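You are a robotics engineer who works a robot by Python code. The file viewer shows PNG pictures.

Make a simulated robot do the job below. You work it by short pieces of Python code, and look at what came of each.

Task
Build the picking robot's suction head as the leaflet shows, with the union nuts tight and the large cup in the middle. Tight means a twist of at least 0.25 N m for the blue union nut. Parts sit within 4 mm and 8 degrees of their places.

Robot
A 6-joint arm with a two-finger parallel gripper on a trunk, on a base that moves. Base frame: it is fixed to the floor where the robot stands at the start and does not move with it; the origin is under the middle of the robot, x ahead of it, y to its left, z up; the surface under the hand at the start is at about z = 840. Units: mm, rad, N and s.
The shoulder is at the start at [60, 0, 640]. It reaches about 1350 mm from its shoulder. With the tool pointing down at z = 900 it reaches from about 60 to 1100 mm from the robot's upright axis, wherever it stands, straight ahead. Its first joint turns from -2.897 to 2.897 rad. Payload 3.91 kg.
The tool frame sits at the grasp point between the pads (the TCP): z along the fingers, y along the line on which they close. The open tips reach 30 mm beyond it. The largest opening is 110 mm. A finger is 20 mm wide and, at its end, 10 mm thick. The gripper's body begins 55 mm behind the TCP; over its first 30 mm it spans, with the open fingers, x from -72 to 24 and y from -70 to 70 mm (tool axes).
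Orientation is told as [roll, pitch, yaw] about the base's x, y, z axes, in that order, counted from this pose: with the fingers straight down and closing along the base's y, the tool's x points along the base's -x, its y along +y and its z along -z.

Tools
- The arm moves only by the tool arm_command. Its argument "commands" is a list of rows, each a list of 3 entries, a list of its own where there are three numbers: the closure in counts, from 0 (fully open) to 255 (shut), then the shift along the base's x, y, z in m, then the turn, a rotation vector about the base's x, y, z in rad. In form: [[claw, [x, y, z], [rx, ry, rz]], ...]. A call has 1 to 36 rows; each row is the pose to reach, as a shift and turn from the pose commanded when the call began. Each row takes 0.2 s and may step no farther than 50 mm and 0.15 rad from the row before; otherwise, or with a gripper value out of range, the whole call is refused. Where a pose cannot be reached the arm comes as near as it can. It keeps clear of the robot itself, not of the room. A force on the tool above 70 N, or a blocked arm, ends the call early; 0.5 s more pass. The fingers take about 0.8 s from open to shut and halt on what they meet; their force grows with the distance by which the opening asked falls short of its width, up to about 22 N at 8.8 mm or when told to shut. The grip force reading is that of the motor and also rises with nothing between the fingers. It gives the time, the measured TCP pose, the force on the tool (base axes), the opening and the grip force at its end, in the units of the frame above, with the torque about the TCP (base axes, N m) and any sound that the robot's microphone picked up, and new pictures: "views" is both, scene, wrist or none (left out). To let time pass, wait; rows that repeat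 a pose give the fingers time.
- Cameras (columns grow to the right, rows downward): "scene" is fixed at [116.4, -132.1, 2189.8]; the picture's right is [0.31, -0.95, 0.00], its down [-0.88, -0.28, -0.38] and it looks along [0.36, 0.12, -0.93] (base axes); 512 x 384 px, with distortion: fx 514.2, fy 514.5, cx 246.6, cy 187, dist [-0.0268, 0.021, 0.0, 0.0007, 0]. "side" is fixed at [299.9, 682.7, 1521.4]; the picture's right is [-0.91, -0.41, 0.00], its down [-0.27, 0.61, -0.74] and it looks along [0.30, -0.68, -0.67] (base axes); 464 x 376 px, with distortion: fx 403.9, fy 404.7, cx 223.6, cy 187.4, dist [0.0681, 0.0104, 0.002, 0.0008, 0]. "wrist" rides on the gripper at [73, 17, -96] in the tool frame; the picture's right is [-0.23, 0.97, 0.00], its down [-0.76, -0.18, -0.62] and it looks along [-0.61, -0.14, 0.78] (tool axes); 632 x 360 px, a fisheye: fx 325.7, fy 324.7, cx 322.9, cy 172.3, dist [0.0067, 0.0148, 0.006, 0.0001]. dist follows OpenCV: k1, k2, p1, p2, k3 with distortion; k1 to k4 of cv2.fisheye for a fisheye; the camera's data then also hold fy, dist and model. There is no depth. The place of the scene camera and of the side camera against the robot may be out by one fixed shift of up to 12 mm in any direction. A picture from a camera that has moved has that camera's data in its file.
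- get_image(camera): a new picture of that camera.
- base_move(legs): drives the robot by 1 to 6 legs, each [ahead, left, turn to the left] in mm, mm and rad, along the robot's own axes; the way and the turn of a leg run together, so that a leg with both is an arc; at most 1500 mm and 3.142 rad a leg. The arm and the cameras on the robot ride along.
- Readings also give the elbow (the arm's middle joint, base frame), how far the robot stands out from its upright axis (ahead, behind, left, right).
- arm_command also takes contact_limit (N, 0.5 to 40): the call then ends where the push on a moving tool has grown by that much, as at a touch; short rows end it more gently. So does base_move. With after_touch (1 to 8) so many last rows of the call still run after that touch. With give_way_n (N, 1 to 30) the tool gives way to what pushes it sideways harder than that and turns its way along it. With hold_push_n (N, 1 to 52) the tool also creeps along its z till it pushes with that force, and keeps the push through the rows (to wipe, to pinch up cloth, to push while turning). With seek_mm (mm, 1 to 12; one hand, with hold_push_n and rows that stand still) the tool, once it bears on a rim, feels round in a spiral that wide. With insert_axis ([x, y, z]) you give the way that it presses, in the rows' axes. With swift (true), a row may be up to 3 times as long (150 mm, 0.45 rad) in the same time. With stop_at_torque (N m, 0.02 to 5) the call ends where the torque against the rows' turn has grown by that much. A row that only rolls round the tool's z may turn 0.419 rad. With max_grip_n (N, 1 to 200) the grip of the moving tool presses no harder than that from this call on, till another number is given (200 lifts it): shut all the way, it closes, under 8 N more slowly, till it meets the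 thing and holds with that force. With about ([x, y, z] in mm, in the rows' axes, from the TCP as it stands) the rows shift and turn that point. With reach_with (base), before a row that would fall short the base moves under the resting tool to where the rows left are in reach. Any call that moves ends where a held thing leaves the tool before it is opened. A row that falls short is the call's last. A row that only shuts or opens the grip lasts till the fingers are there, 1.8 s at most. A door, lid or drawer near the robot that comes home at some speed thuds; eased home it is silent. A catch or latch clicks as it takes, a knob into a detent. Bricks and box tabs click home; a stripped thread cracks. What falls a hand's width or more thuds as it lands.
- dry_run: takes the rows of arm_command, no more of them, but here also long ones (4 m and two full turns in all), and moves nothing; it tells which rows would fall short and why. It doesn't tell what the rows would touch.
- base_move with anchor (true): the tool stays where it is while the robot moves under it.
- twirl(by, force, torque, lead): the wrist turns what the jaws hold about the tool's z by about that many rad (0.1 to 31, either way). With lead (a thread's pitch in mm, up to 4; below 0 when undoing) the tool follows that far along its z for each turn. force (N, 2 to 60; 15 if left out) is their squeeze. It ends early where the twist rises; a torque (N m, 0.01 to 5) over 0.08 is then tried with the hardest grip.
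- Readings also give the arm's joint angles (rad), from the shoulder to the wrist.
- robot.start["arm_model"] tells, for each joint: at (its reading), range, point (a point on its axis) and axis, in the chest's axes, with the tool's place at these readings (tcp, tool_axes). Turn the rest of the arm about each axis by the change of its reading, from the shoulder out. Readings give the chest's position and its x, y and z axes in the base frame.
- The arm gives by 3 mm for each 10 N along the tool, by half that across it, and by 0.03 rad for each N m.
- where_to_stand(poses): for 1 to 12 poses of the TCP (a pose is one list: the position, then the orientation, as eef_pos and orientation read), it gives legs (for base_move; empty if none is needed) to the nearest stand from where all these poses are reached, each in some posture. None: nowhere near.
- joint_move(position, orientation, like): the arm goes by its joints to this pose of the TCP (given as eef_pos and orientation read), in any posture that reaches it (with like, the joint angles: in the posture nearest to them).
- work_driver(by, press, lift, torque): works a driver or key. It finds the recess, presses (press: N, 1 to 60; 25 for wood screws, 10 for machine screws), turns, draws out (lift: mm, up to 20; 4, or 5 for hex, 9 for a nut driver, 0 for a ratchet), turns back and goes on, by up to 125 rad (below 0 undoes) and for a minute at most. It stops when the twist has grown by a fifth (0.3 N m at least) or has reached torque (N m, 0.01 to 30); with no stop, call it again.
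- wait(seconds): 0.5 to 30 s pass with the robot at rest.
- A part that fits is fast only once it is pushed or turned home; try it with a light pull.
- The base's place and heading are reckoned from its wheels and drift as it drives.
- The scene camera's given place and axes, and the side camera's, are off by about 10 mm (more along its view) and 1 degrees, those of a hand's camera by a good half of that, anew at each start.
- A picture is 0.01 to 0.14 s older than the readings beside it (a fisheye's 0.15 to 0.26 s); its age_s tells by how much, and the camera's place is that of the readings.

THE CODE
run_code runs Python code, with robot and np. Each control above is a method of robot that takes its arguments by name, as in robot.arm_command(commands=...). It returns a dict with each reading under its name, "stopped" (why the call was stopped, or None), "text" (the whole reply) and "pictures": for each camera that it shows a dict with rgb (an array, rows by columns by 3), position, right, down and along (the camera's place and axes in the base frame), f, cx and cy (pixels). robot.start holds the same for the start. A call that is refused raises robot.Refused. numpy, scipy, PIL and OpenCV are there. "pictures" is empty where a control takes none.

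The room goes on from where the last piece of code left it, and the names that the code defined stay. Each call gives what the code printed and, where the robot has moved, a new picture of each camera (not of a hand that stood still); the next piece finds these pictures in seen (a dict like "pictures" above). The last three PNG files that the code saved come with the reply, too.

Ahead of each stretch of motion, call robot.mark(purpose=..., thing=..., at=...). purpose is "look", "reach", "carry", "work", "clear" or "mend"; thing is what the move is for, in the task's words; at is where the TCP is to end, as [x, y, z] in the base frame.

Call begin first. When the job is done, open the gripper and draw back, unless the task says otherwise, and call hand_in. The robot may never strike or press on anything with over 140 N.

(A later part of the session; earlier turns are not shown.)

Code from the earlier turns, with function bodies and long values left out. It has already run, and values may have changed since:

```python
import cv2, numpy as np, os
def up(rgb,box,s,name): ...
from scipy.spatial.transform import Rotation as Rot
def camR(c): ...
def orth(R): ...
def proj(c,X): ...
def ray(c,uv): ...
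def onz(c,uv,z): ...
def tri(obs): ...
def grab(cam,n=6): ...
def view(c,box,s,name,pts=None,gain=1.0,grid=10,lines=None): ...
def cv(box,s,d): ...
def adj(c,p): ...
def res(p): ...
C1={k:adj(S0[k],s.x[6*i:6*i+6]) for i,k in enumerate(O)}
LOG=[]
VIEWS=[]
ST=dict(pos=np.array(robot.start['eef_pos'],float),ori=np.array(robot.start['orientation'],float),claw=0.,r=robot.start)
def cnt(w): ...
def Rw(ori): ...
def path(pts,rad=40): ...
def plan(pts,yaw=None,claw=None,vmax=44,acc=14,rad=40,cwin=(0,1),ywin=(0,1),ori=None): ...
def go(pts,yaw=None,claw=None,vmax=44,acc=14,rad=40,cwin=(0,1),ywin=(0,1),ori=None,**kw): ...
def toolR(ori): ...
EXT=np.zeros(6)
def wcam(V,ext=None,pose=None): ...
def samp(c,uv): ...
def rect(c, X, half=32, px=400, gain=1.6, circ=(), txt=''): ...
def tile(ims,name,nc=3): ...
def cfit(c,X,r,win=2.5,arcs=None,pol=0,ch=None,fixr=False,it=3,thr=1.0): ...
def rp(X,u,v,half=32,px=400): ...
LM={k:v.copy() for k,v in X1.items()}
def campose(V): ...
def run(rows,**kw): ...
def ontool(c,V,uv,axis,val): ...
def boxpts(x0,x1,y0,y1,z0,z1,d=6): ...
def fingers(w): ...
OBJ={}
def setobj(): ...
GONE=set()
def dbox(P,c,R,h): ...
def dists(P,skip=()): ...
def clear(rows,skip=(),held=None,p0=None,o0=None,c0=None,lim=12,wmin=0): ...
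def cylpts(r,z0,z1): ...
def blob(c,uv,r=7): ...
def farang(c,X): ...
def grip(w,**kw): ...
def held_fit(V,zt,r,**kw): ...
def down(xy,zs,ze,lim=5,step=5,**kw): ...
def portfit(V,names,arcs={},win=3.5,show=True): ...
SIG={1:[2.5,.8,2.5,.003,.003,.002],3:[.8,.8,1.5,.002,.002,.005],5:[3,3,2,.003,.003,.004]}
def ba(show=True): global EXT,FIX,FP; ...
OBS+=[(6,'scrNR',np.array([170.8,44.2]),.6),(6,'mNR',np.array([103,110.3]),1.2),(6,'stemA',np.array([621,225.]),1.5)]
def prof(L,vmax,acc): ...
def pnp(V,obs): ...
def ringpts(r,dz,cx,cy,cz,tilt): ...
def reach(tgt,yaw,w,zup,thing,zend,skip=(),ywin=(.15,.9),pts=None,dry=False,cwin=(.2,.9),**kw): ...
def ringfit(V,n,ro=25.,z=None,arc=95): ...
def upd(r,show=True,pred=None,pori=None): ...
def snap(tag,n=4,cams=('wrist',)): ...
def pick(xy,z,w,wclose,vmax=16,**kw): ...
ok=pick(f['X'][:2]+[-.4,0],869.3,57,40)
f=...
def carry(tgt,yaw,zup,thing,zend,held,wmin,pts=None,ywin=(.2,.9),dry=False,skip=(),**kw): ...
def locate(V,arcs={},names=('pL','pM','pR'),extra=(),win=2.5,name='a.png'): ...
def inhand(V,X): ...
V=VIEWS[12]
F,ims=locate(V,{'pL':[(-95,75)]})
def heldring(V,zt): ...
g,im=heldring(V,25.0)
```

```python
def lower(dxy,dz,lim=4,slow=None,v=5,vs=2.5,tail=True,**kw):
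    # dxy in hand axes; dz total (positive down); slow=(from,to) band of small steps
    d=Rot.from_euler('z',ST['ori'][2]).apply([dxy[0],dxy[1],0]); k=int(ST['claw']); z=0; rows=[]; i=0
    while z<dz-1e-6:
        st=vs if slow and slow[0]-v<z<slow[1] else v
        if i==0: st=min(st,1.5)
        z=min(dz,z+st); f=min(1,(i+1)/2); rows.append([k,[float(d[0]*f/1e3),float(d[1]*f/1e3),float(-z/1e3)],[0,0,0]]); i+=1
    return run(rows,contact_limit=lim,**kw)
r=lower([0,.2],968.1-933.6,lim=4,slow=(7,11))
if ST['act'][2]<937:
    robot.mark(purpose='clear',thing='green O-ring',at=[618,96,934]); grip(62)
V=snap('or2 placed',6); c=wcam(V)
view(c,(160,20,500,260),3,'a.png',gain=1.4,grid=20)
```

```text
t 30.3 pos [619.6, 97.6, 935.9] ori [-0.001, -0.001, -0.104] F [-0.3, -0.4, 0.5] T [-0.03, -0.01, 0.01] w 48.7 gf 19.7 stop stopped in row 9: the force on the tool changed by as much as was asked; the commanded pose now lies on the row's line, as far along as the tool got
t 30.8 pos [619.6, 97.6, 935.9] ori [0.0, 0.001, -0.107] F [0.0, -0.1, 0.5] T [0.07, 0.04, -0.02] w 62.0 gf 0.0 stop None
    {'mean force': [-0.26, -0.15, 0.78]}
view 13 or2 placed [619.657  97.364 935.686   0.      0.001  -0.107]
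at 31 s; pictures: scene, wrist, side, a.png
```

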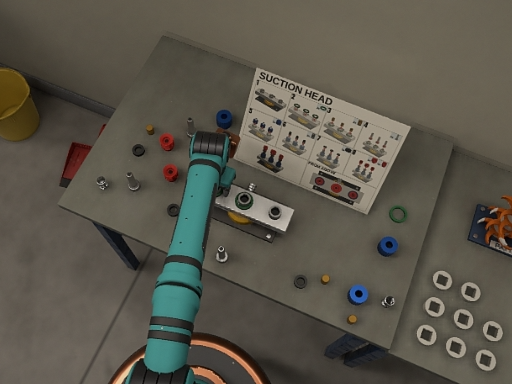

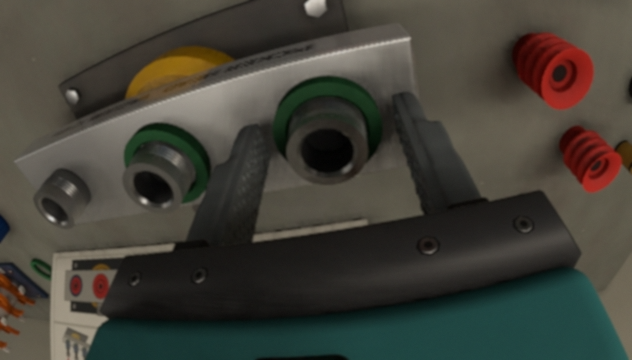

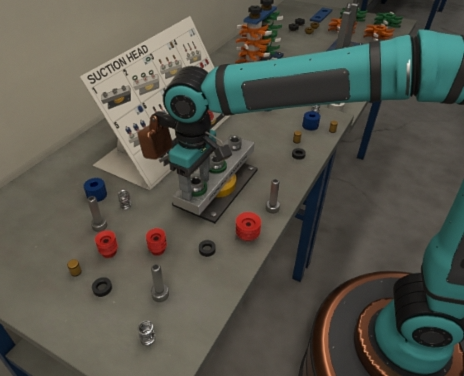

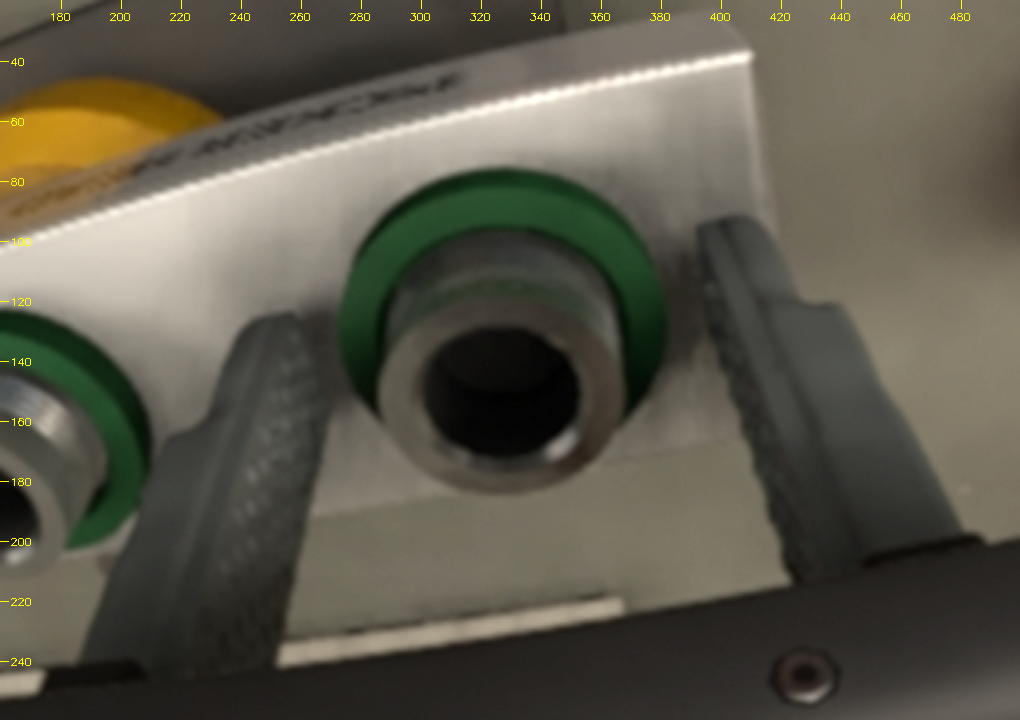

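```python
TZ=837.; setobj()
def fingers(w):
    h=w/2; a=np.vstack([boxpts(-10,10,h,h+10,8,32.7,3),boxpts(-10,10,h,h+16,-40,8,4),boxpts(-12,12,h,h+18,-55,-40,5)]); return np.vstack([a,a*[1,-1,1]])
V=VIEWS[13]; F=portfit(V,['pL','pM','pR'],win=2.5)
for n in F: OBS.append((13,n,F[n]['uv'],.5))
OBS+=[(13,'scrNL',np.array([316.3,7.5]),1.),(13,'scrNR',np.array([72.3,96.3]),1.),(13,'cupB',np.array([561.5,74]),1.),(13,'cupA',np.array([597.5,168]),1.2),(12,'cupB',np.array([535,56]),1.),(12,'cupA',np.array([577,144.5]),1.2),(12,'scrNR',np.array([95.3,78.5]),1.)]
F=portfit(VIEWS[12],['pL','pM','pR'],{'pL':[(-95,75)]})
for n in F: OBS.append((12,n,F[n]['uv'],.5))
ba(); setobj()
print(onz(C1['scene'],[(468,238),(476,204),(441,280),(395,340),(452,145)],838).round(0))
def poseclear(p,yaw,w,up=40,**kw):
    return clear([[cnt(w),[0,0,-up/2e3],[0,0,0]],[cnt(w),[0,0,-up/1e3],[0,0,0]]],p0=np.array(p)+[0,0,up],o0=[0,0,yaw],c0=cnt(w),**kw)
for y in(-.1,-.5,-.8,-1.,-1.2): print(y); poseclear([*LM['or3'][:2],870.5],y,62,skip=('table','or3'),lim=30)
```

```text
pL [1.08 0.78 0.  ] 16.62 80 90
pM [1.15 1.16 0.  ] 16.62 81 90
pR [1.12 1.36 0.  ] 16.58 57 90
pL [-0.11 -0.04  0.  ] 16.74 30 43
pM [0.05 0.08 0.  ] 16.67 79 90
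pR [ 0.12 -0.    0.  ] 16.6 60 90
rms 0.46 EXT [ 1.2003  0.4103 -4.9139 -0.0018  0.0153 -0.0048] sd [0.6215 0.3478 1.1062 0.0029 0.002  0.0016] FP [ 9.35 29.87  0.21]
v 0 [-0.3121 -0.0574  0.6256  0.0007 -0.0002 -0.0005] [ 629.266 -123.814 1094.342    0.001    0.001    0.001]
v 1 [ 0.36   -0.3645 -1.5953 -0.0007  0.0006 -0.0004] [ 483.351 -114.245  934.51     0.004    0.001    0.001]
v 2 [ 0.1478 -0.1004 -0.5005 -0.     -0.      0.0001] [ 480.295 -118.386  879.636    0.016   -0.049   -0.003]
v 3 [ 0.911  -0.1407 -0.2399  0.0003 -0.0001  0.0057] [ 481.629 -117.472  875.916    0.      -0.001   -0.544]
v 4 [ 0.0419  0.4481  0.221   0.0002 -0.     -0.0003] [ 479.815 -117.42   870.207   -0.001    0.004   -0.549]
v 5 [-2.3685 -3.2789  0.2102 -0.0025  0.0008 -0.0002] [604.745   3.849 982.553  -0.001   0.001  -0.115]
v 6 [-0.0551 -0.0899 -0.1889  0.0003 -0.0004 -0.    ] [611.258  10.047 959.525   0.003   0.     -0.115]
v 8 [ 0.4642 -0.4396  1.0144 -0.0001 -0.      0.0001] [608.941   7.926 939.058   0.     -0.004  -0.115]
v 9 [-0.0593  1.0238 -0.8164  0.0005 -0.0001  0.    ] [608.735   7.883 935.878   0.002  -0.003  -0.115]
v 10 [ 0.2181  0.2281  0.059   0.0001 -0.0001  0.    ] [ 568.398 -255.308  901.505   -0.003    0.002   -0.107]
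v 12 [-0.0436  0.0345  0.5868 -0.0004  0.0002 -0.0005] [618.466  96.335 967.543  -0.     -0.001  -0.107]
v 13 [-0.8642 -0.444  -0.1296 -0.0007  0.0006  0.0002] [618.817  96.819 935.465  -0.001   0.001  -0.107]
{'blk1': [692.9, 361.4, 848.8], 'blk2': [547.0, 196.0, 848.8], 'blk3': [457.9, -199.2, 848.8], 'cupA': [733.9, 283.7, 875.8], 'cupB': [642.9, 237.9, 875.7], 'cupL': [482.2, 124.6, 874.8], 'fil1': [763.8, 350.1, 865.9], 'fil2': [481.1, -260.4, 865.9], 'fil3': [399.7, -351.5, 865.9], 'lfL': [752.9, 86.1, 844.6], 'lfR': [698.9, -330.5, 844.6], 'mFL': [656.7, 136.8, 902.6], 'mFR': [628.6, -130.3, 902.6], 'mNL': [590.7, 143.4, 902.6], 'mNR': [561.9, -121.8, 902.7], 'nut1': [863.0, 149.8, 874.3], 'nut2': [464.7, -351.3, 874.3], 'nut3': [619.4, -401.3, 874.3], 'or1': [481.1, -117.7, 843.6], 'or2': [568.0, -255.9, 843.5], 'or3': [728.0, -414.6, 843.6], 'pL': [619.3, 96.1, 927.4], 'pM': [609.4, 6.8, 927.4], 'pR': [599.6, -82.6, 927.4], 'scrNL': [573.3, 106.3, 851.2], 'scrNR': [552.2, -82.7, 851.3], 'spkA': [471.4, -67.0, 836.2], 'spr1': [557.3, 414.9, 879.5], 'spr2': [779.2, 152.0, 875.7], 'stemA': [796.0, 230.1, 922.4], 'stemB': [583.2, 329.1, 922.5], 'stemC': [458.8, 23.1, 922.5]}
[[ 718. -618.  838.]
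 [ 828. -627.  838.]
 [ 577. -564.  838.]
 [ 384. -475.  838.]
 [ 998. -532.  838.]]
-0.1
clear(2 rows): [(8.8, ('body', 'leaflet'), 0), (28.2, ('wrist', 'leaflet'), 1)]
-0.5
clear(2 rows): [(5.6, ('body', 'leaflet'), 1), (29.5, ('fing', 'leaflet'), 0)]
-0.8
clear(2 rows): [(9.7, ('body', 'leaflet'), 0), (28.9, ('wrist', 'leaflet'), 1)]
-1.0
clear(2 rows): [(16.0, ('body', 'leaflet'), 0), (21.5, ('wrist', 'leaflet'), 1)]
-1.2
clear(2 rows): [(17.1, ('wrist', 'leaflet'), 1), (21.3, ('cam', 'leaflet'), 1), (24.8, ('body', 'leaflet'), 0)]
at 31 s; pictures: none, as the robot has not moved
```

```python
ST['pos']=VIEWS[13]['pose'][:3].copy(); p=ST['pos']
OBJ['nb']=(775,-690,75,TZ,1060)
pts=[[p[0],p[1],990],[625,-330,985],[715,-418,935],[727.5,-414.6,905]]
rows=reach([727.5,-414.6,905],-1.05,62,985,'third green O-ring',870,pts=pts,dry=True,rad=60,ywin=(.3,.85))
clear(rows,lim=25)
```

```text
clear(23 rows): [(0.9, ('fing', 'manifold'), 0), (8.4, ('fing', 'pL'), 2)]
clear(23 rows): [(0.9, ('fing', 'manifold'), 0), (8.4, ('fing', 'pL'), 2), (18.1, ('body', 'leaflet'), 22), (21.1, ('fing', 'pM'), 3)]
at 31 s; pictures: none, as the robot has not moved
```

```python
robot.mark(purpose='reach',thing='third green O-ring',at=[728,-414.6,870.5]); run(rows)
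V=snap('hover or3',6); f=ringfit(V,'or3'); OBS.append((V['i'],'or3',f['uv'],.4))
```

```text
t 36.4 pos [727.1, -415.5, 905.7] ori [0.0, 0.004, -1.049] F [-0.4, -0.3, 0.2] T [-0.03, -0.01, -0.02] w 62.0 gf 0.0 stop None
view 14 hover or3 [ 726.986 -414.252  905.566   -0.001    0.003   -1.05 ]
or3 [ 728.94 -416.57  843.59] 25.32 48 inner [ 728.79 -416.05  843.59] 17.84 42
at 36 s; pictures: scene, wrist, side, a.png
```

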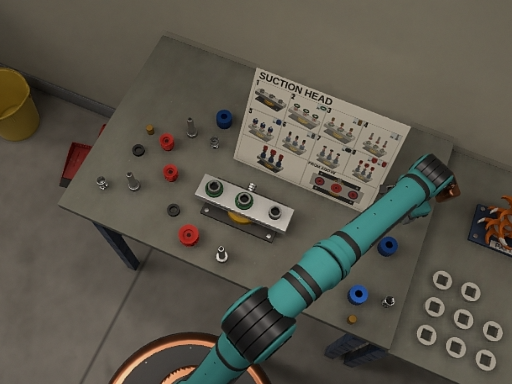

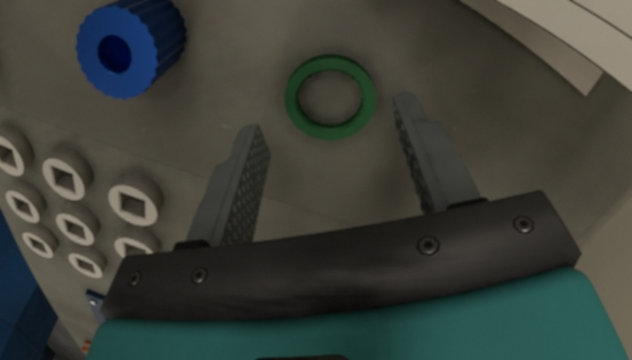

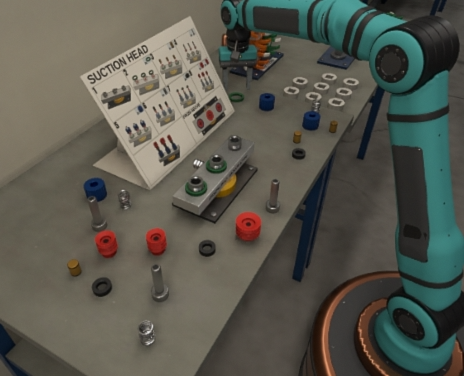

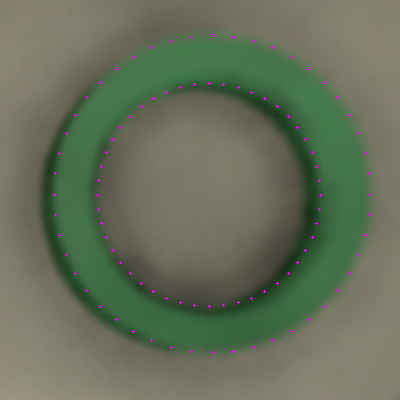

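```python
ST['pos']=V['pose'][:3].copy()
OBS.append((14,'nut3',np.array([114.5,54.5]),1.))
def pick(xy,z,w,wclose,lim=3,vmax=16,**kw):
    p=ST['pos']
    rows=plan([[xy[0],xy[1],max(z+12,(p[2]+z)/2)],[xy[0],xy[1],z]],claw=cnt(w),vmax=vmax,acc=8,rad=10)
    r=run(rows,**(dict(contact_limit=lim) if lim else {}))
    if np.linalg.norm(r['ft_force'])>4 or ST['act'][2]>z+3: print('TOUCH'); return False
    grip(wclose,**kw); return True
ok=pick(f['X'][:2]+[-.5,.9],870.8,57,40)
V=snap('grip or3',4); g,im=heldring(V,26.5)
GONE.add('or3'); setobj()
if ok and 47<ST['r']['grip_width']<51:
    p=ST['pos']; tg=[LM['pR'][0]-.8,LM['pR'][1]+.3,968]
    pts=[[p[0]-3,p[1]-2,935],[620,-350,980],[tg[0],tg[1]-15,986],tg]
    rows=carry(tg,-.11,0,'',0,cylpts(25,26,33),49,pts=pts,dry=True,rad=50,ywin=(.25,.85)); clear(rows,lim=25,wmin=49)
```

```text
t 38.3 pos [728.0, -415.8, 870.3] ori [-0.006, 0.0, -1.049] F [-0.4, -1.2, 0.4] T [0.02, -0.02, -0.03] w 57.2 gf 0.0 stop None
t 38.9 pos [727.6, -416.1, 870.3] ori [-0.006, 0.002, -1.049] F [-0.1, -0.3, 0.1] T [0.02, 0.02, -0.03] w 49.1 gf 19.9 stop None
    {'mean force': [0.03, 0.09, 0.3]}
view 15 grip or3 [ 728.006 -416.156  870.642   -0.004   -0.      -1.049]
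held [  1.59  -0.69 -26.5 ] | both [  1.21  -0.59 -26.5 ] 25.24 54 59 | inner [ -0.3   -0.23 -26.5 ] 17.36
clear(21 rows): [(2.3, ('held', 'table'), 0), (2.6, ('fing', 'table'), 0), (10.8, ('held', 'pR'), 20), (11.1, ('fing', 'pR'), 20)]
clear(21 rows): [(2.6, ('fing', 'table'), 0), (11.1, ('fing', 'pR'), 20), (16.8, ('body', 'leaflet'), 3), (21.1, ('wrist', 'leaflet'), 0)]
at 39 s; pictures: scene, wrist, side
```

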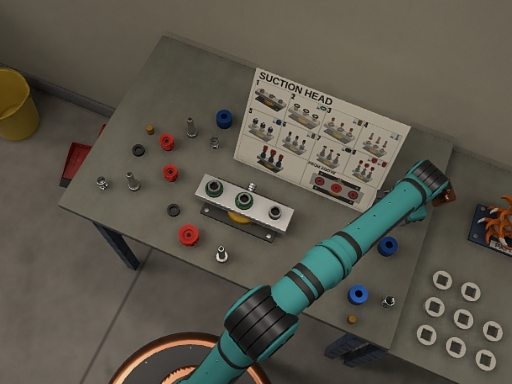

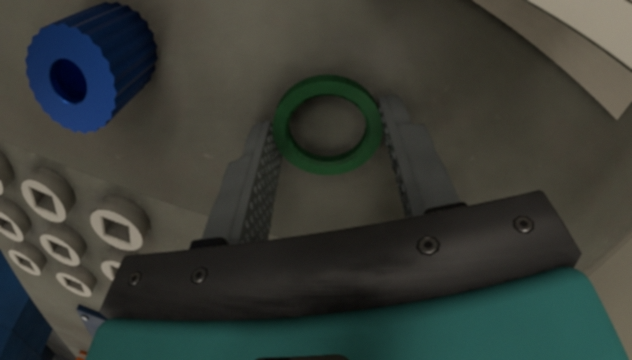

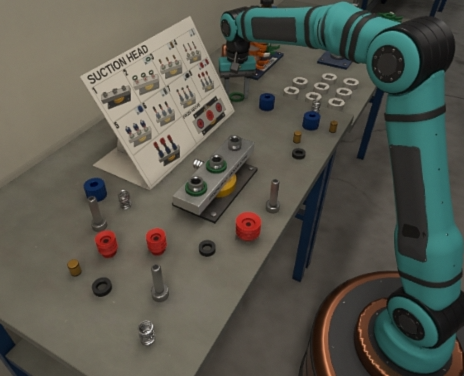

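```python
OBS.append((15,'nut3',np.array([68,81.]),1.2))
robot.mark(purpose='carry',thing='green O-ring to right port',at=[599,-82,936]); run(rows)
V=snap('or3 over pR',6)
F,ims=locate(V,{'pR':[(-95,75)]},names=('pR','pM','pL'))
print('port in hand',inhand(V,LM['pR']))
g,im=heldring(V,26.0); tile(ims+[im],'a.png',4)
```

```text
t 43.7 pos [598.9, -83.1, 968.3] ori [0.003, 0.004, -0.111] F [-0.3, 0.8, -0.1] T [-0.01, 0.02, 0.04] w 49.1 gf 19.6 stop None
view 16 or3 over pR [598.885 -82.926 967.969   0.003   0.004  -0.111]
pR [-0.22 -0.37  0.  ] 16.55 34 43
pM [-0.34 -0.49  0.  ] 16.79 79 90
pL [-0.37 -0.96  0.  ] 16.6 50 90
pose [598.969 -82.551 968.285   0.003   0.004  -0.111] d [ 0.084  0.375  0.316  0.001 -0.    -0.   ] res [ 0.1 -0.2 -0.3  0.2  0.3 -0.1]
port in hand [  0.74910233  -0.09299299 -40.84786191]
held [  0.97  -0.47 -26.  ] | both [  0.81  -0.47 -26.  ] 25.07 46 59 | inner [ -1.45   0.11 -26.  ] 17.32
at 44 s; pictures: scene, wrist, side, a.png
```

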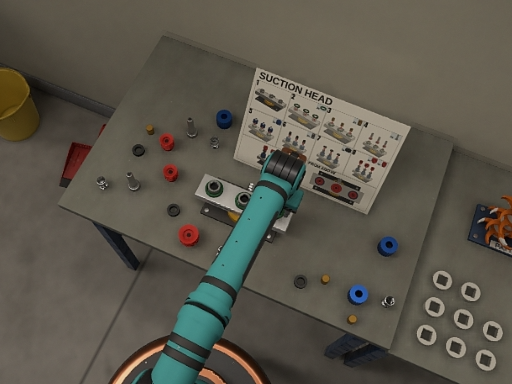

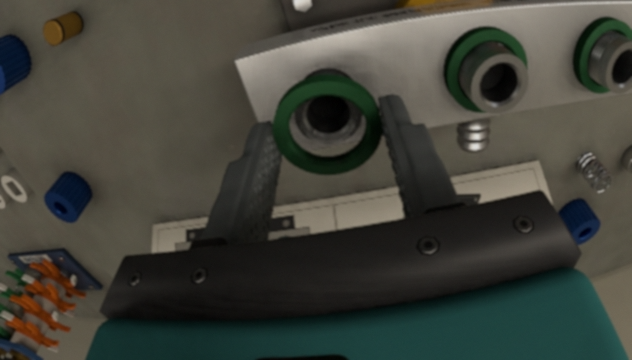

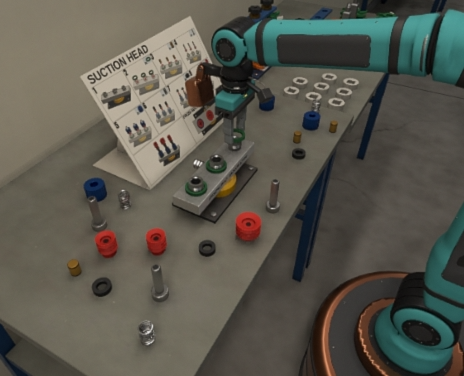

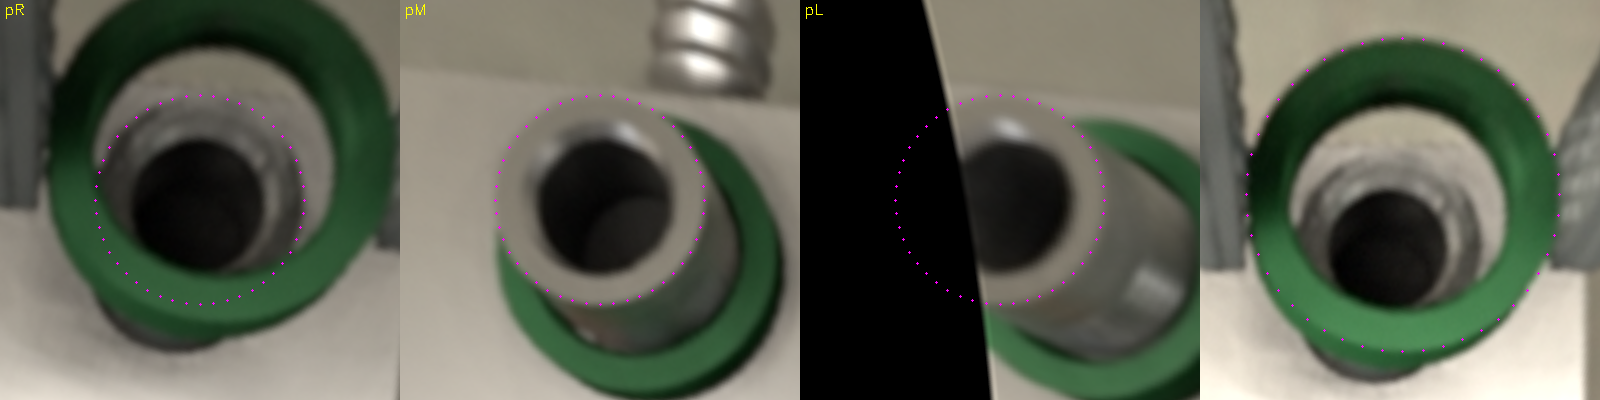

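```python
for n in F: OBS.append((16,n,F[n]['uv'],.4 if n!='pL' else .8))
OBS+=[(16,'nut3',np.array([58.5,207.5]),1.2),(16,'nut1',np.array([584,234.5]),1.5),(16,'fil2',np.array([52.5,32.]),1.),(16,'lfL',np.array([539.5,161]),1.),(16,'lfR',np.array([153,224.]),1.)]
r=lower([.3,.2],968.3-935.8,lim=4,slow=(7,11))
if ST['act'][2]<938.5:
    robot.mark(purpose='clear',thing='green O-ring',at=[599,-82,936]); grip(60)
V=snap('or3 placed',6); c=wcam(V)
view(c,(160,20,500,260),3,'a.png',gain=1.4,grid=20)
```

```text
t 45.9 pos [598.8, -83.0, 936.9] ori [0.003, 0.002, -0.111] F [0.7, -1.9, 2.0] T [-0.1, -0.06, 0.02] w 49.1 gf 19.7 stop None
t 46.5 pos [598.3, -82.6, 936.5] ori [0.001, 0.002, -0.111] F [-0.1, 0.1, 2.5] T [0.02, -0.03, 0.02] w 60.0 gf 0.1 stop None
    {'mean force': [0.36, -0.46, 3.19]}
view 17 or3 placed [598.345 -82.069 936.113   0.002   0.001  -0.11 ]
at 47 s; pictures: scene, wrist, side, a.png
```

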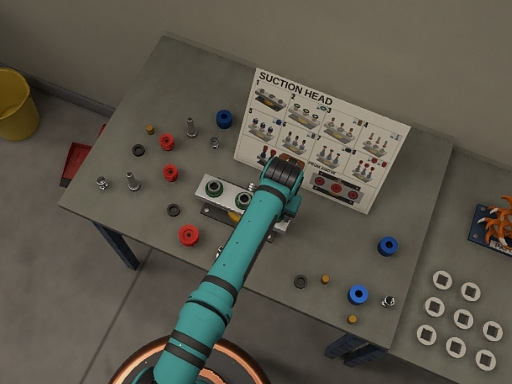

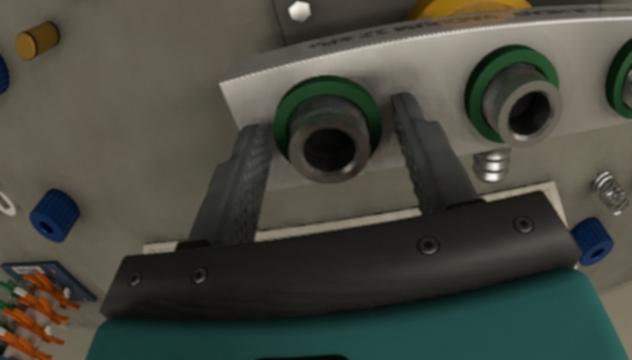

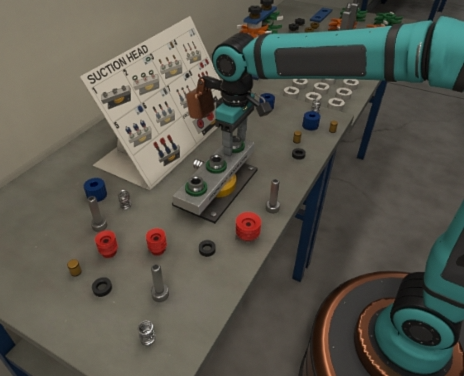

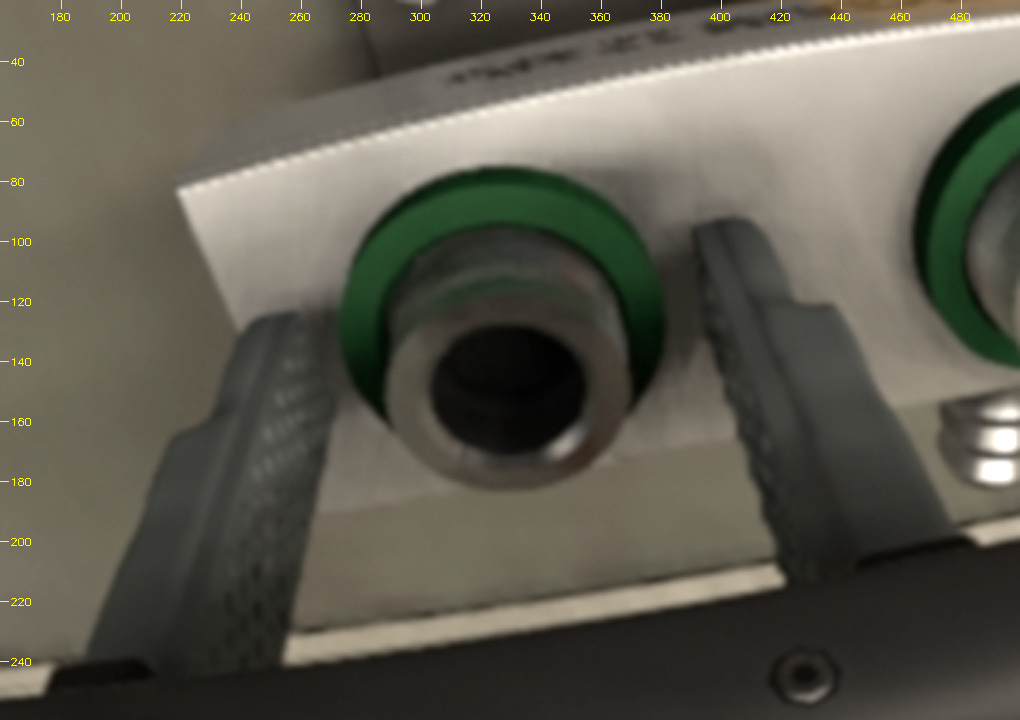

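```python
V=VIEWS[17]; F=portfit(V,['pR','pM'],win=2.5)
for n in F: OBS.append((17,n,F[n]['uv'],.5))
OBS+=[(17,'scrNR',np.array([299.5,11.5]),1.),(17,'mNR',np.array([218.5,83.]),1.)]
ba(False); setobj(); print(EXT.round(4),{n:LM[n].round(1) for n in('pL','pM','pR','fil1','fil2','fil3')})
ST['pos']=V['pose'][:3].copy()-[0,0,.8]; ST['loaded']=False
def reach(tgt,yaw,w,zup,thing,zend,skip=(),ywin=(.15,.9),pts=None,dry=False,cwin=(.25,.9),**kw):
    p=ST['pos']; tgt=np.array(tgt,float)
    if pts is None:
        d=tgt[:2]-p[:2]; d=d/np.linalg.norm(d)
        pts=[[p[0],p[1],zup],[*(tgt[:2]-d*10),max(tgt[2]+25,(zup+tgt[2])/2)],tgt]
    rows=plan(pts,yaw=yaw,claw=cnt(w),ywin=ywin,cwin=cwin,**kw); L=clear(rows,skip=skip)
    if dry: return rows
    assert not [l for l in L if l[0]<4 and l[2]>1]
    robot.mark(purpose='reach',thing=thing,at=[float(tgt[0]),float(tgt[1]),float(zend)]); return run(rows)
reach([*LM['fil2'][:2],915],-.11,38,988,'brass filter',888)
V=snap('hover fil2',6); c=wcam(V)
def topfit(V,n,r,win=3,**kw):
    c=wcam(V); X=LM[n].copy(); a=farang(c,X)
    f=cfit(c,X,r,arcs=[(a-95,a+95)],win=win,it=4,fixr=True,**kw); f=cfit(c,f['X'],r,arcs=[(a-100,a+100)],win=1.2,**kw)
    print(n,f['X'].round(2),round(f['r'],2),f['n'],f['N']); return f
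f=topfit(V,'fil2',10,pol=-1,ch=[1,0,-1])
tile([rect(c,LM['fil2'],circ=[(*f['X'][:2],f['r'])],half=24,px=600),rect(c,LM['fil2']-[0,0,29],half=24,px=600)],'a.png',2)
```

```text
pR [-0.63  0.67  0.  ] 16.65 67 90
pM [-0.39  0.37  0.  ] 16.75 83 90
[ 1.5076  0.4425 -4.9846 -0.0003  0.0151 -0.0048] {'pL': array([619.3,  96.2, 927.4]), 'pM': array([609.4,   6.8, 927.4]), 'pR': array([599.5, -82.6, 927.4]), 'fil1': array([764.1, 350.5, 866. ]), 'fil2': array([ 480.8, -260.5,  866. ]), 'fil3': array([ 399.4, -351.8,  866. ])}
clear(11 rows): [(1.6, ('fing', 'manifold'), 0), (10.0, ('fing', 'pR'), 2)]
t 49.2 pos [480.9, -261.0, 916.2] ori [-0.002, -0.002, -0.109] F [0.3, 0.0, 0.3] T [-0.01, -0.02, 0.03] w 38.1 gf 0.0 stop None
view 18 hover fil2 [ 481.235 -261.107  915.257   -0.002   -0.001   -0.11 ]
fil2 [ 480.61 -260.67  866.04] 10.12 50 50
at 49 s; pictures: scene, wrist, side, a.png
```

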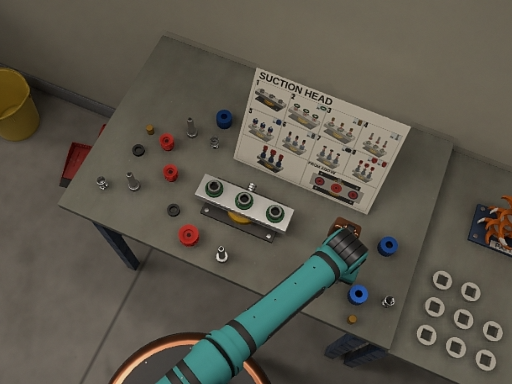

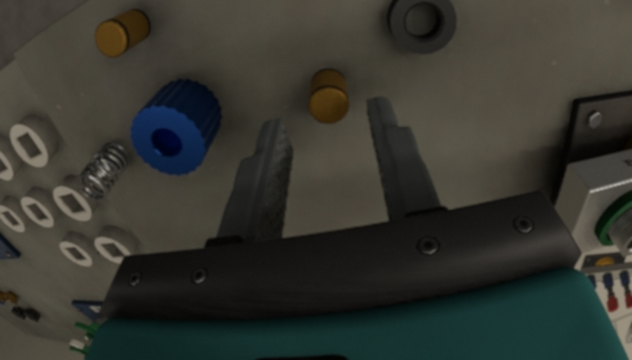

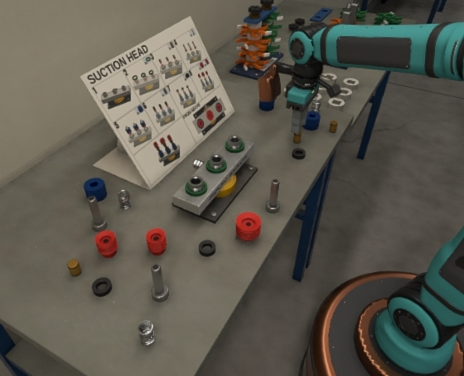

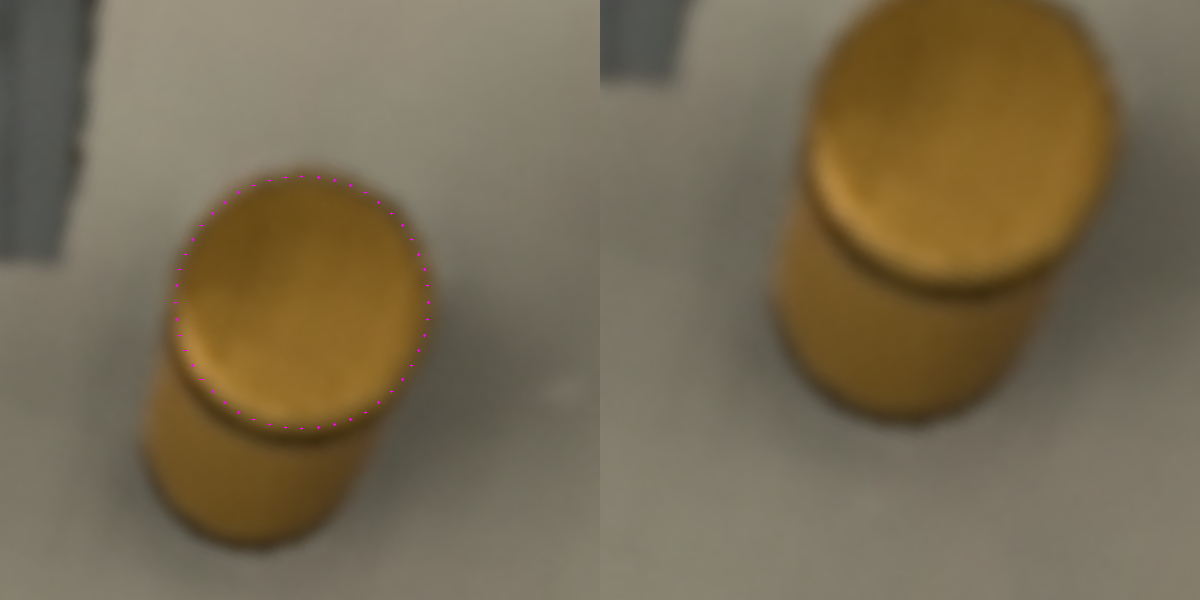

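```python
OBS+=[(18,'fil2',f['uv'],.4),(18,'nut2',np.array([165.5,142.5]),.8),(18,'fil3',np.array([112,39.]),.8),(18,'scrNR',np.array([595.3,119.7]),1.),(18,'blk3',np.array([423,21.]),1.5)]
ST['pos']=V['pose'][:3].copy()
ok=pick(f['X'][:2],888,30,11,lim=None)
V=snap('grip fil2',4); ct=wcam(V,pose=np.zeros(6))
def heldtop(V,zt,r,arcs=[(-60,40)],**kw):
    ct=wcam(V,pose=np.zeros(6)); f=cfit(ct,[0,0,-zt],r,arcs=arcs,win=3,fixr=True,**kw); print('held',f['X'].round(2),f['n'],f['N']); return f,rect(ct,[0,0,-zt],circ=[(*f['X'][:2],f['r'])],gain=1.8,half=24)
g,im0=heldtop(V,22,10.1,pol=-1,ch=[1,0,-1],arcs=[(-90,70)])
GONE.add('fil2'); setobj()
if ok and 18<ST['r']['grip_width']<22:
    carry([LM['pR'][0],LM['pR'][1],987],-.11,1003,'brass filter to right port',962,cylpts(10,22,51),20)
    V=snap('fil2 over pR',6); c=wcam(V)
    view(c,(160,20,500,260),3,'b.png',gain=1.4,grid=20)
    g,im1=heldtop(V,22,10.1,pol=-1,ch=[1,0,-1],arcs=[(-90,70)])
    tile([im0,im1,rect(c,LM['pR'],half=24)],'a.png')
```

```text
t 50.5 pos [480.7, -261.0, 889.7] ori [-0.002, 0.002, -0.109] F [-0.4, 0.7, -0.6] T [-0.02, 0.01, 0.04] w 31.2 gf 0.1 stop None
t 51.1 pos [481.2, -260.7, 889.7] ori [-0.002, 0.002, -0.109] F [0.1, 0.7, -0.6] T [0.01, 0.0, 0.02] w 19.7 gf 19.1 stop None
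    {'mean force': [-0.09, -0.09, 0.36]}
view 19 grip fil2 [ 480.908 -260.216  888.856   -0.001    0.002   -0.109]
held [  0.1   -0.36 -22.  ] 35 40
clear(13 rows): [(3.5, ('held', 'table'), 0), (8.6, ('held', 'pR'), 12)]
t 54.1 pos [599.1, -82.4, 984.5] ori [-0.002, 0.002, -0.109] F [0.0, -0.7, 0.0] T [0.0, -0.01, -0.01] w 19.7 gf 18.6 stop None
view 20 fil2 over pR [599.547 -82.318 985.755  -0.002   0.001  -0.11 ]
held [  0.27  -0.1  -22.  ] 35 40
at 54 s; pictures: scene, wrist, side, b.png, a.png
```

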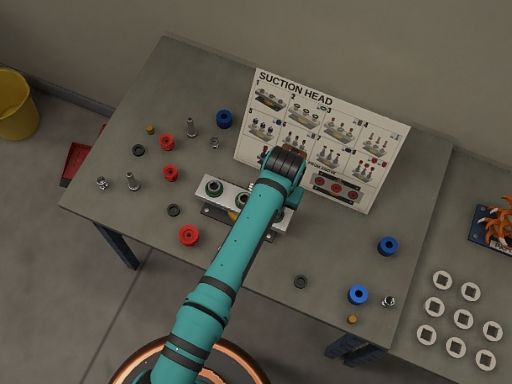

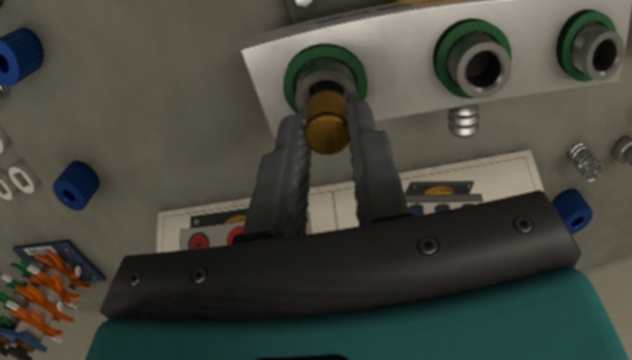

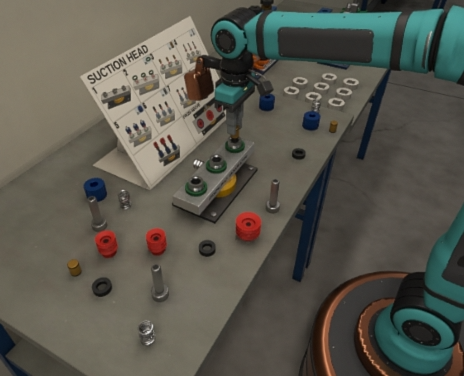

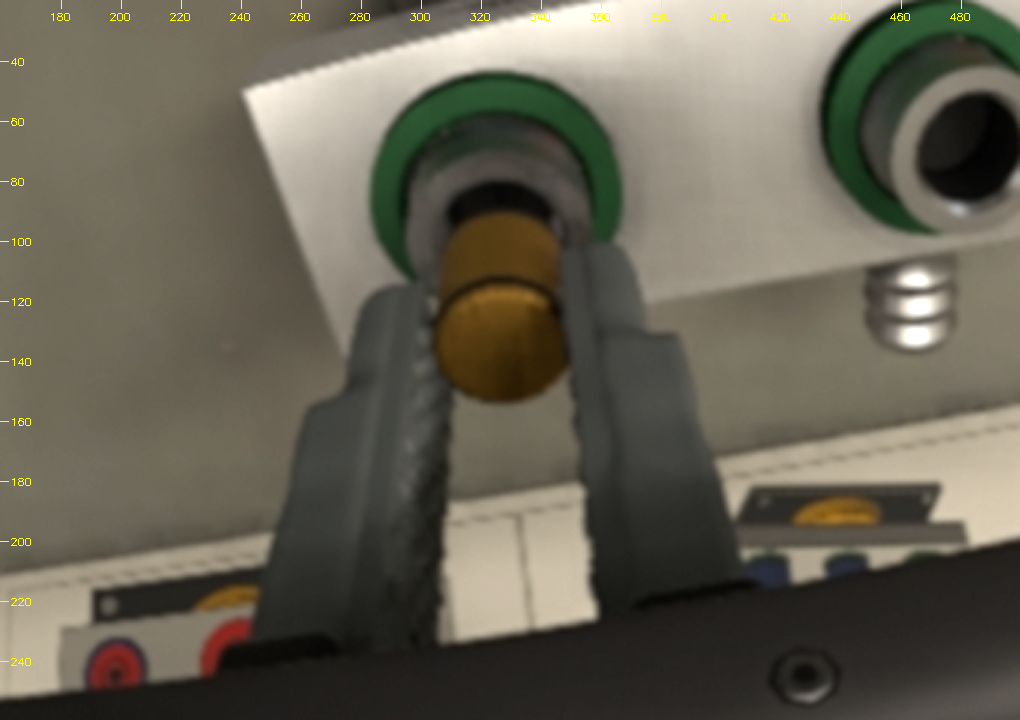

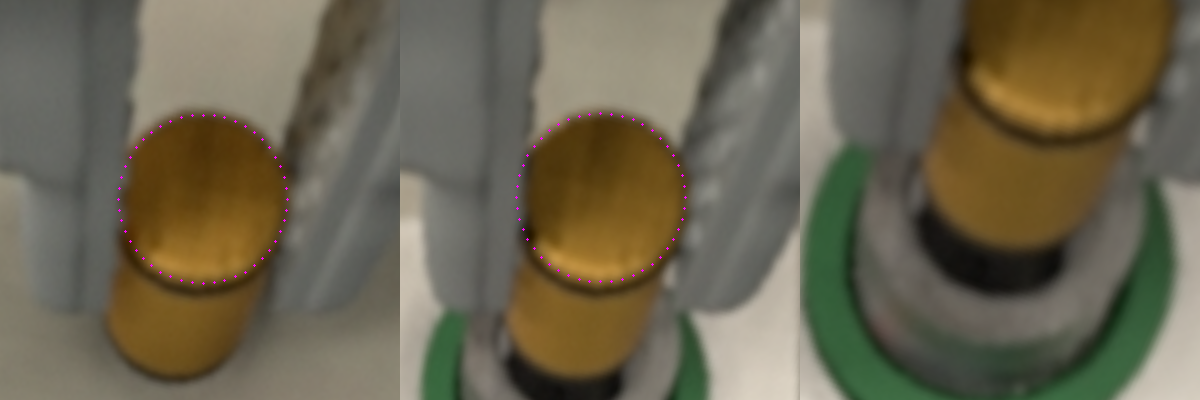

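```python
V=VIEWS[20]
F,ims=locate(V,names=('pM','pL'),win=2)
c=wcam(V); f=cfit(c,LM['pR'],16.6,arcs=[(110,230)],win=1.2,fixr=True); print('pR near arc',f['X']-LM['pR'],f['n'],f['N'])
print('port in hand',inhand(V,LM['pR']),inhand(V,f['X']))
def heldbot(V,zt,r,arcs=[(100,235)],win=2,**kw):
    ct=wcam(V,pose=np.zeros(6)); f=cfit(ct,[0,0,-zt],r,arcs=arcs,win=win,fixr=True,**kw); print('held bottom',f['X'].round(2),f['n'],f['N']); return f,rect(ct,[0,0,-zt],circ=[(*f['X'][:2],f['r'])],gain=1.8,half=24)
g,im=heldbot(V,50.7,10.1,pol=-1,ch=[1,0,-1])
tile(ims+[im],'a.png')
```

```text
pM [-0.54 -1.12  0.  ] 16.79 82 90
pL [-0.7  -1.93  0.  ] 16.62 74 90
pose [599.642 -81.529 986.582  -0.001   0.001  -0.109] d [ 0.095  0.789  0.828  0.001 -0.     0.   ] res [-0.3  0.   0.5  0.1]
pR near arc [-0.22683572  0.16342306  0.        ] 21 30
port in hand [  0.06630293  -1.06062677 -59.15728614] [ -0.17703288  -0.92297068 -59.15744608]
held bottom [  1.24  -0.59 -50.7 ] 34 34
at 54 s; pictures: a.png
```

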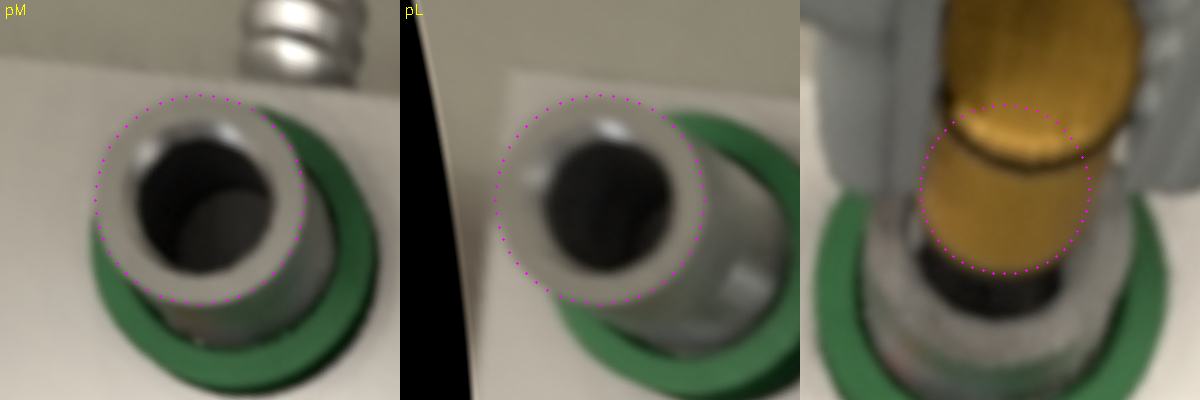

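```python
z0=ST['pos'][2]
r=lower([-.35,-.7],27,lim=4,slow=(6,10),vs=3)
print('went',z0-ST['act'][2])
V=snap('fil2 down',6); c=wcam(V)
view(c,(160,20,500,260),3,'a.png',gain=1.4,grid=20)
```

```text
t 56.5 pos [599.2, -83.0, 959.6] ori [-0.002, 0.002, -0.109] F [0.4, 0.6, 1.7] T [-0.02, -0.03, -0.01] w 19.7 gf 18.3 stop stopped in row 8: the force on the tool changed by as much as was asked; the commanded pose now lies on the row's line, as far along as the tool got
went 26.982317262877245
view 21 fil2 down [599.223 -82.923 959.933  -0.001   0.002  -0.11 ]
at 57 s; pictures: scene, wrist, side, a.png
```

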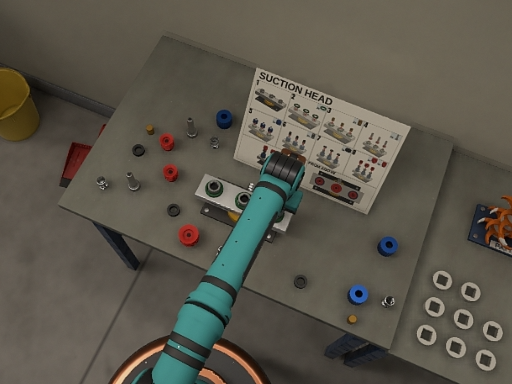

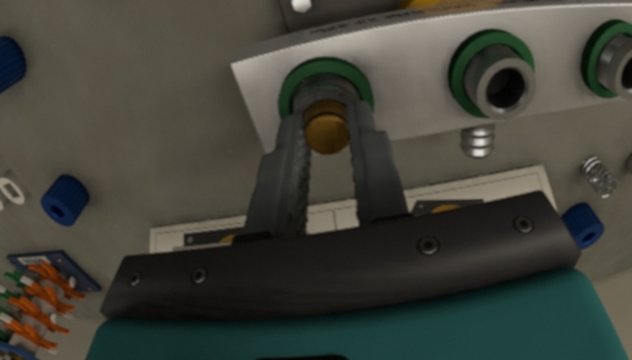

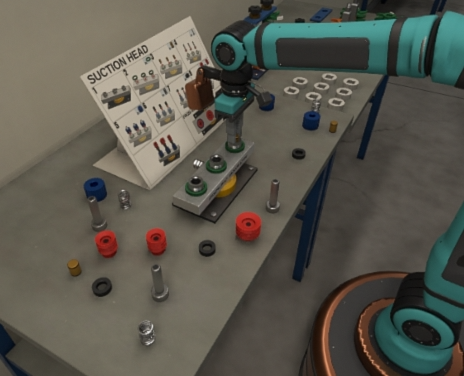

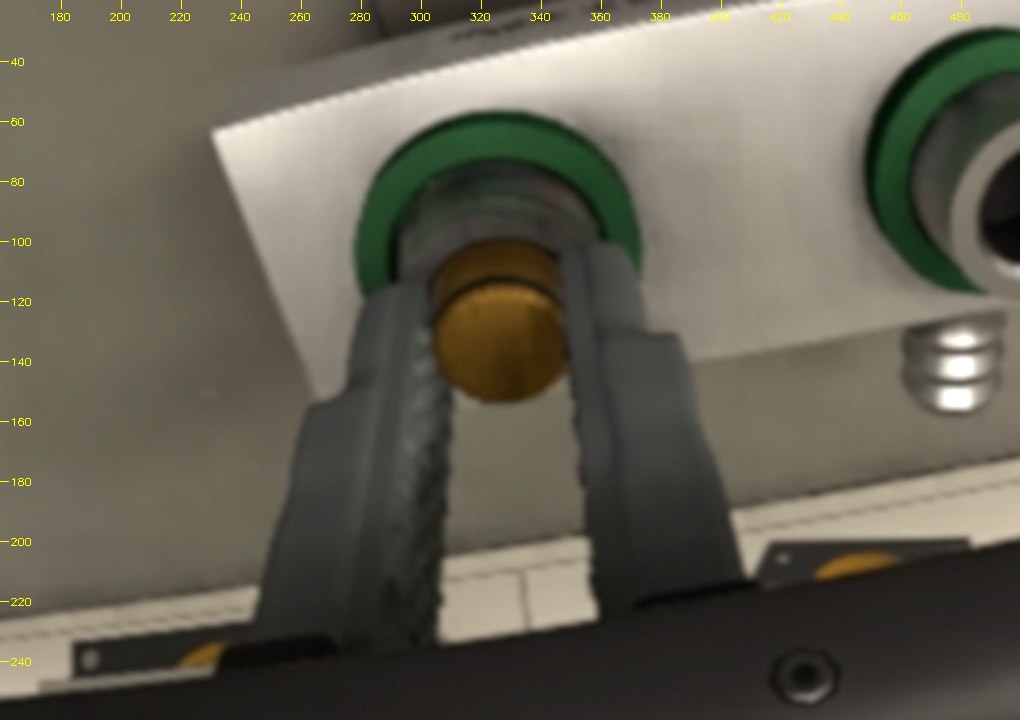

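```python
robot.mark(purpose='clear',thing='brass filter',at=[599,-83,960]); grip(38)
V=snap('fil2 released',6); c=wcam(V)
view(c,(160,20,500,260),3,'a.png',gain=1.4,grid=20)
F,ims=locate(V,names=('pM',),win=2)
c=wcam(V)
for z in(934,936,938,940):
    f=cfit(c,[*LM['pR'][:2],z],10.1,arcs=[(-100,80)],win=3,fixr=True,pol=-1,ch=[1,0,-1]); print(z,(f['X']-LM['pR']).round(2))
```

```text
t 57.5 pos [600.1, -83.5, 960.6] ori [-0.002, 0.004, -0.109] F [-0.3, -0.1, 0.7] T [0.03, -0.01, 0.04] w 37.8 gf 0.0 stop None
    {'mean force': [-0.05, 0.15, 0.09]}
view 22 fil2 released [599.827 -83.15  959.875  -0.002   0.003  -0.11 ]
pM [-0.21 -0.55  0.  ] 16.78 84 90
pose [599.981 -82.648 959.959  -0.001   0.003  -0.11 ] d [ 0.154  0.502  0.083  0.    -0.    -0.   ] res [0. 0.]
934 [ 3.54 -0.9   6.57]
936 [ 2.16 -0.45  8.57]
938 [ 0.78 -0.   10.57]
940 [-0.6   0.42 12.57]
at 58 s; pictures: scene, wrist, side, a.png
```

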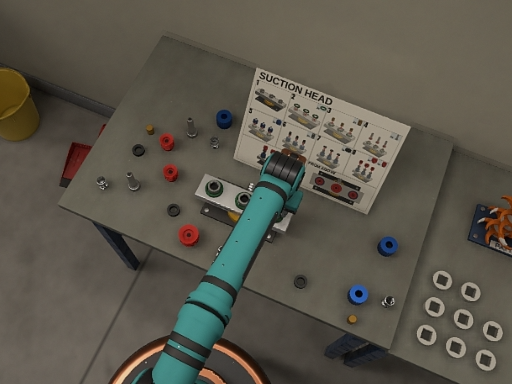

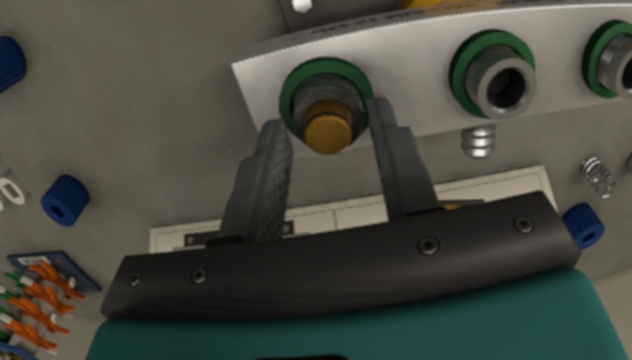

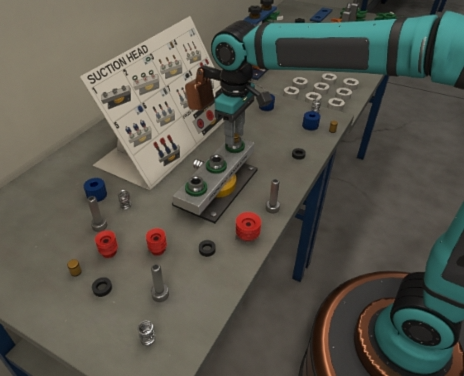

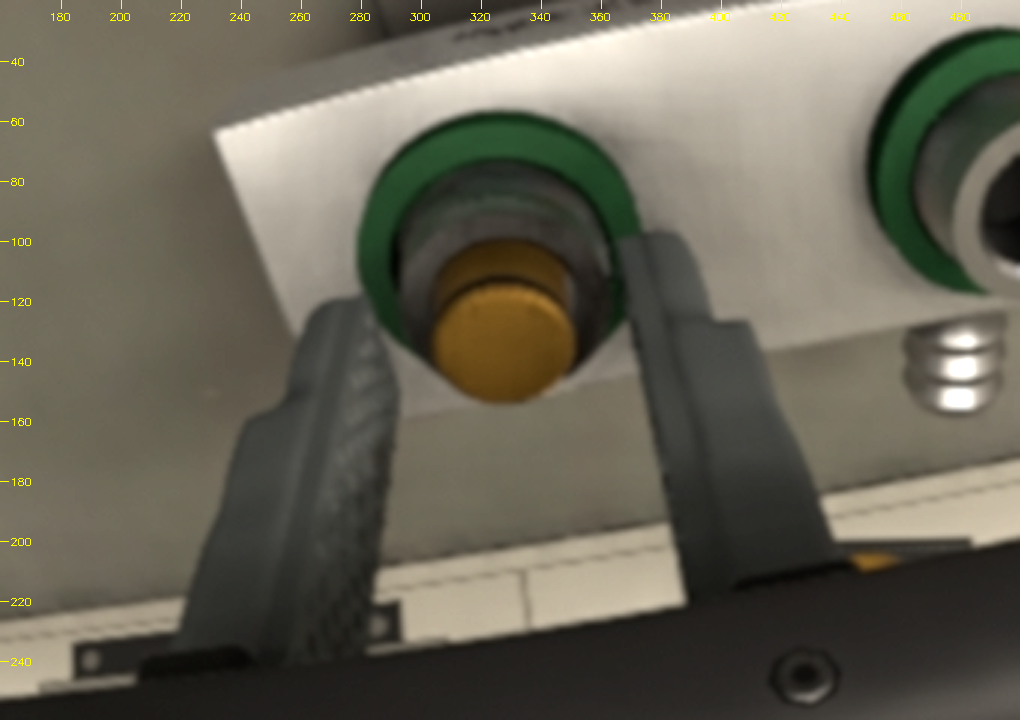

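```python
OBJ['fR']=(*LM['pR'][:2],10.2,927,939)
ba(False); setobj(); print({n:LM[n].round(1) for n in('pL','pM','pR','fil1','fil3')})
reach([*LM['fil3'][:2],915],-.11,38,995,'second brass filter',888)
V=snap('hover fil3',6); c=wcam(V)
f=topfit(V,'fil3',10.1,pol=-1,ch=[1,0,-1])
tile([rect(c,LM['fil3'],circ=[(*f['X'][:2],f['r'])],half=24)],'a.png',1)
```

```text
{'pL': array([619.2,  96.2, 927.4]), 'pM': array([609.4,   6.8, 927.4]), 'pR': array([599.5, -82.7, 927.4]), 'fil1': array([764. , 350.5, 866. ]), 'fil3': array([ 399.7, -351.8,  865.9])}
clear(14 rows): [(3.5, ('fing', 'pR'), 0), (5.9, ('fing', 'fR'), 1)]
t 60.6 pos [397.8, -352.9, 914.7] ori [0.0, 0.004, -0.109] F [-1.1, 1.1, -0.6] T [-0.02, 0.01, 0.01] w 37.8 gf 0.0 stop None
view 23 hover fil3 [ 398.442 -352.611  914.784    0.       0.003   -0.109]
fil3 [ 397.45 -352.02  865.94] 10.15 49 50
at 61 s; pictures: scene, wrist, side, a.png
```

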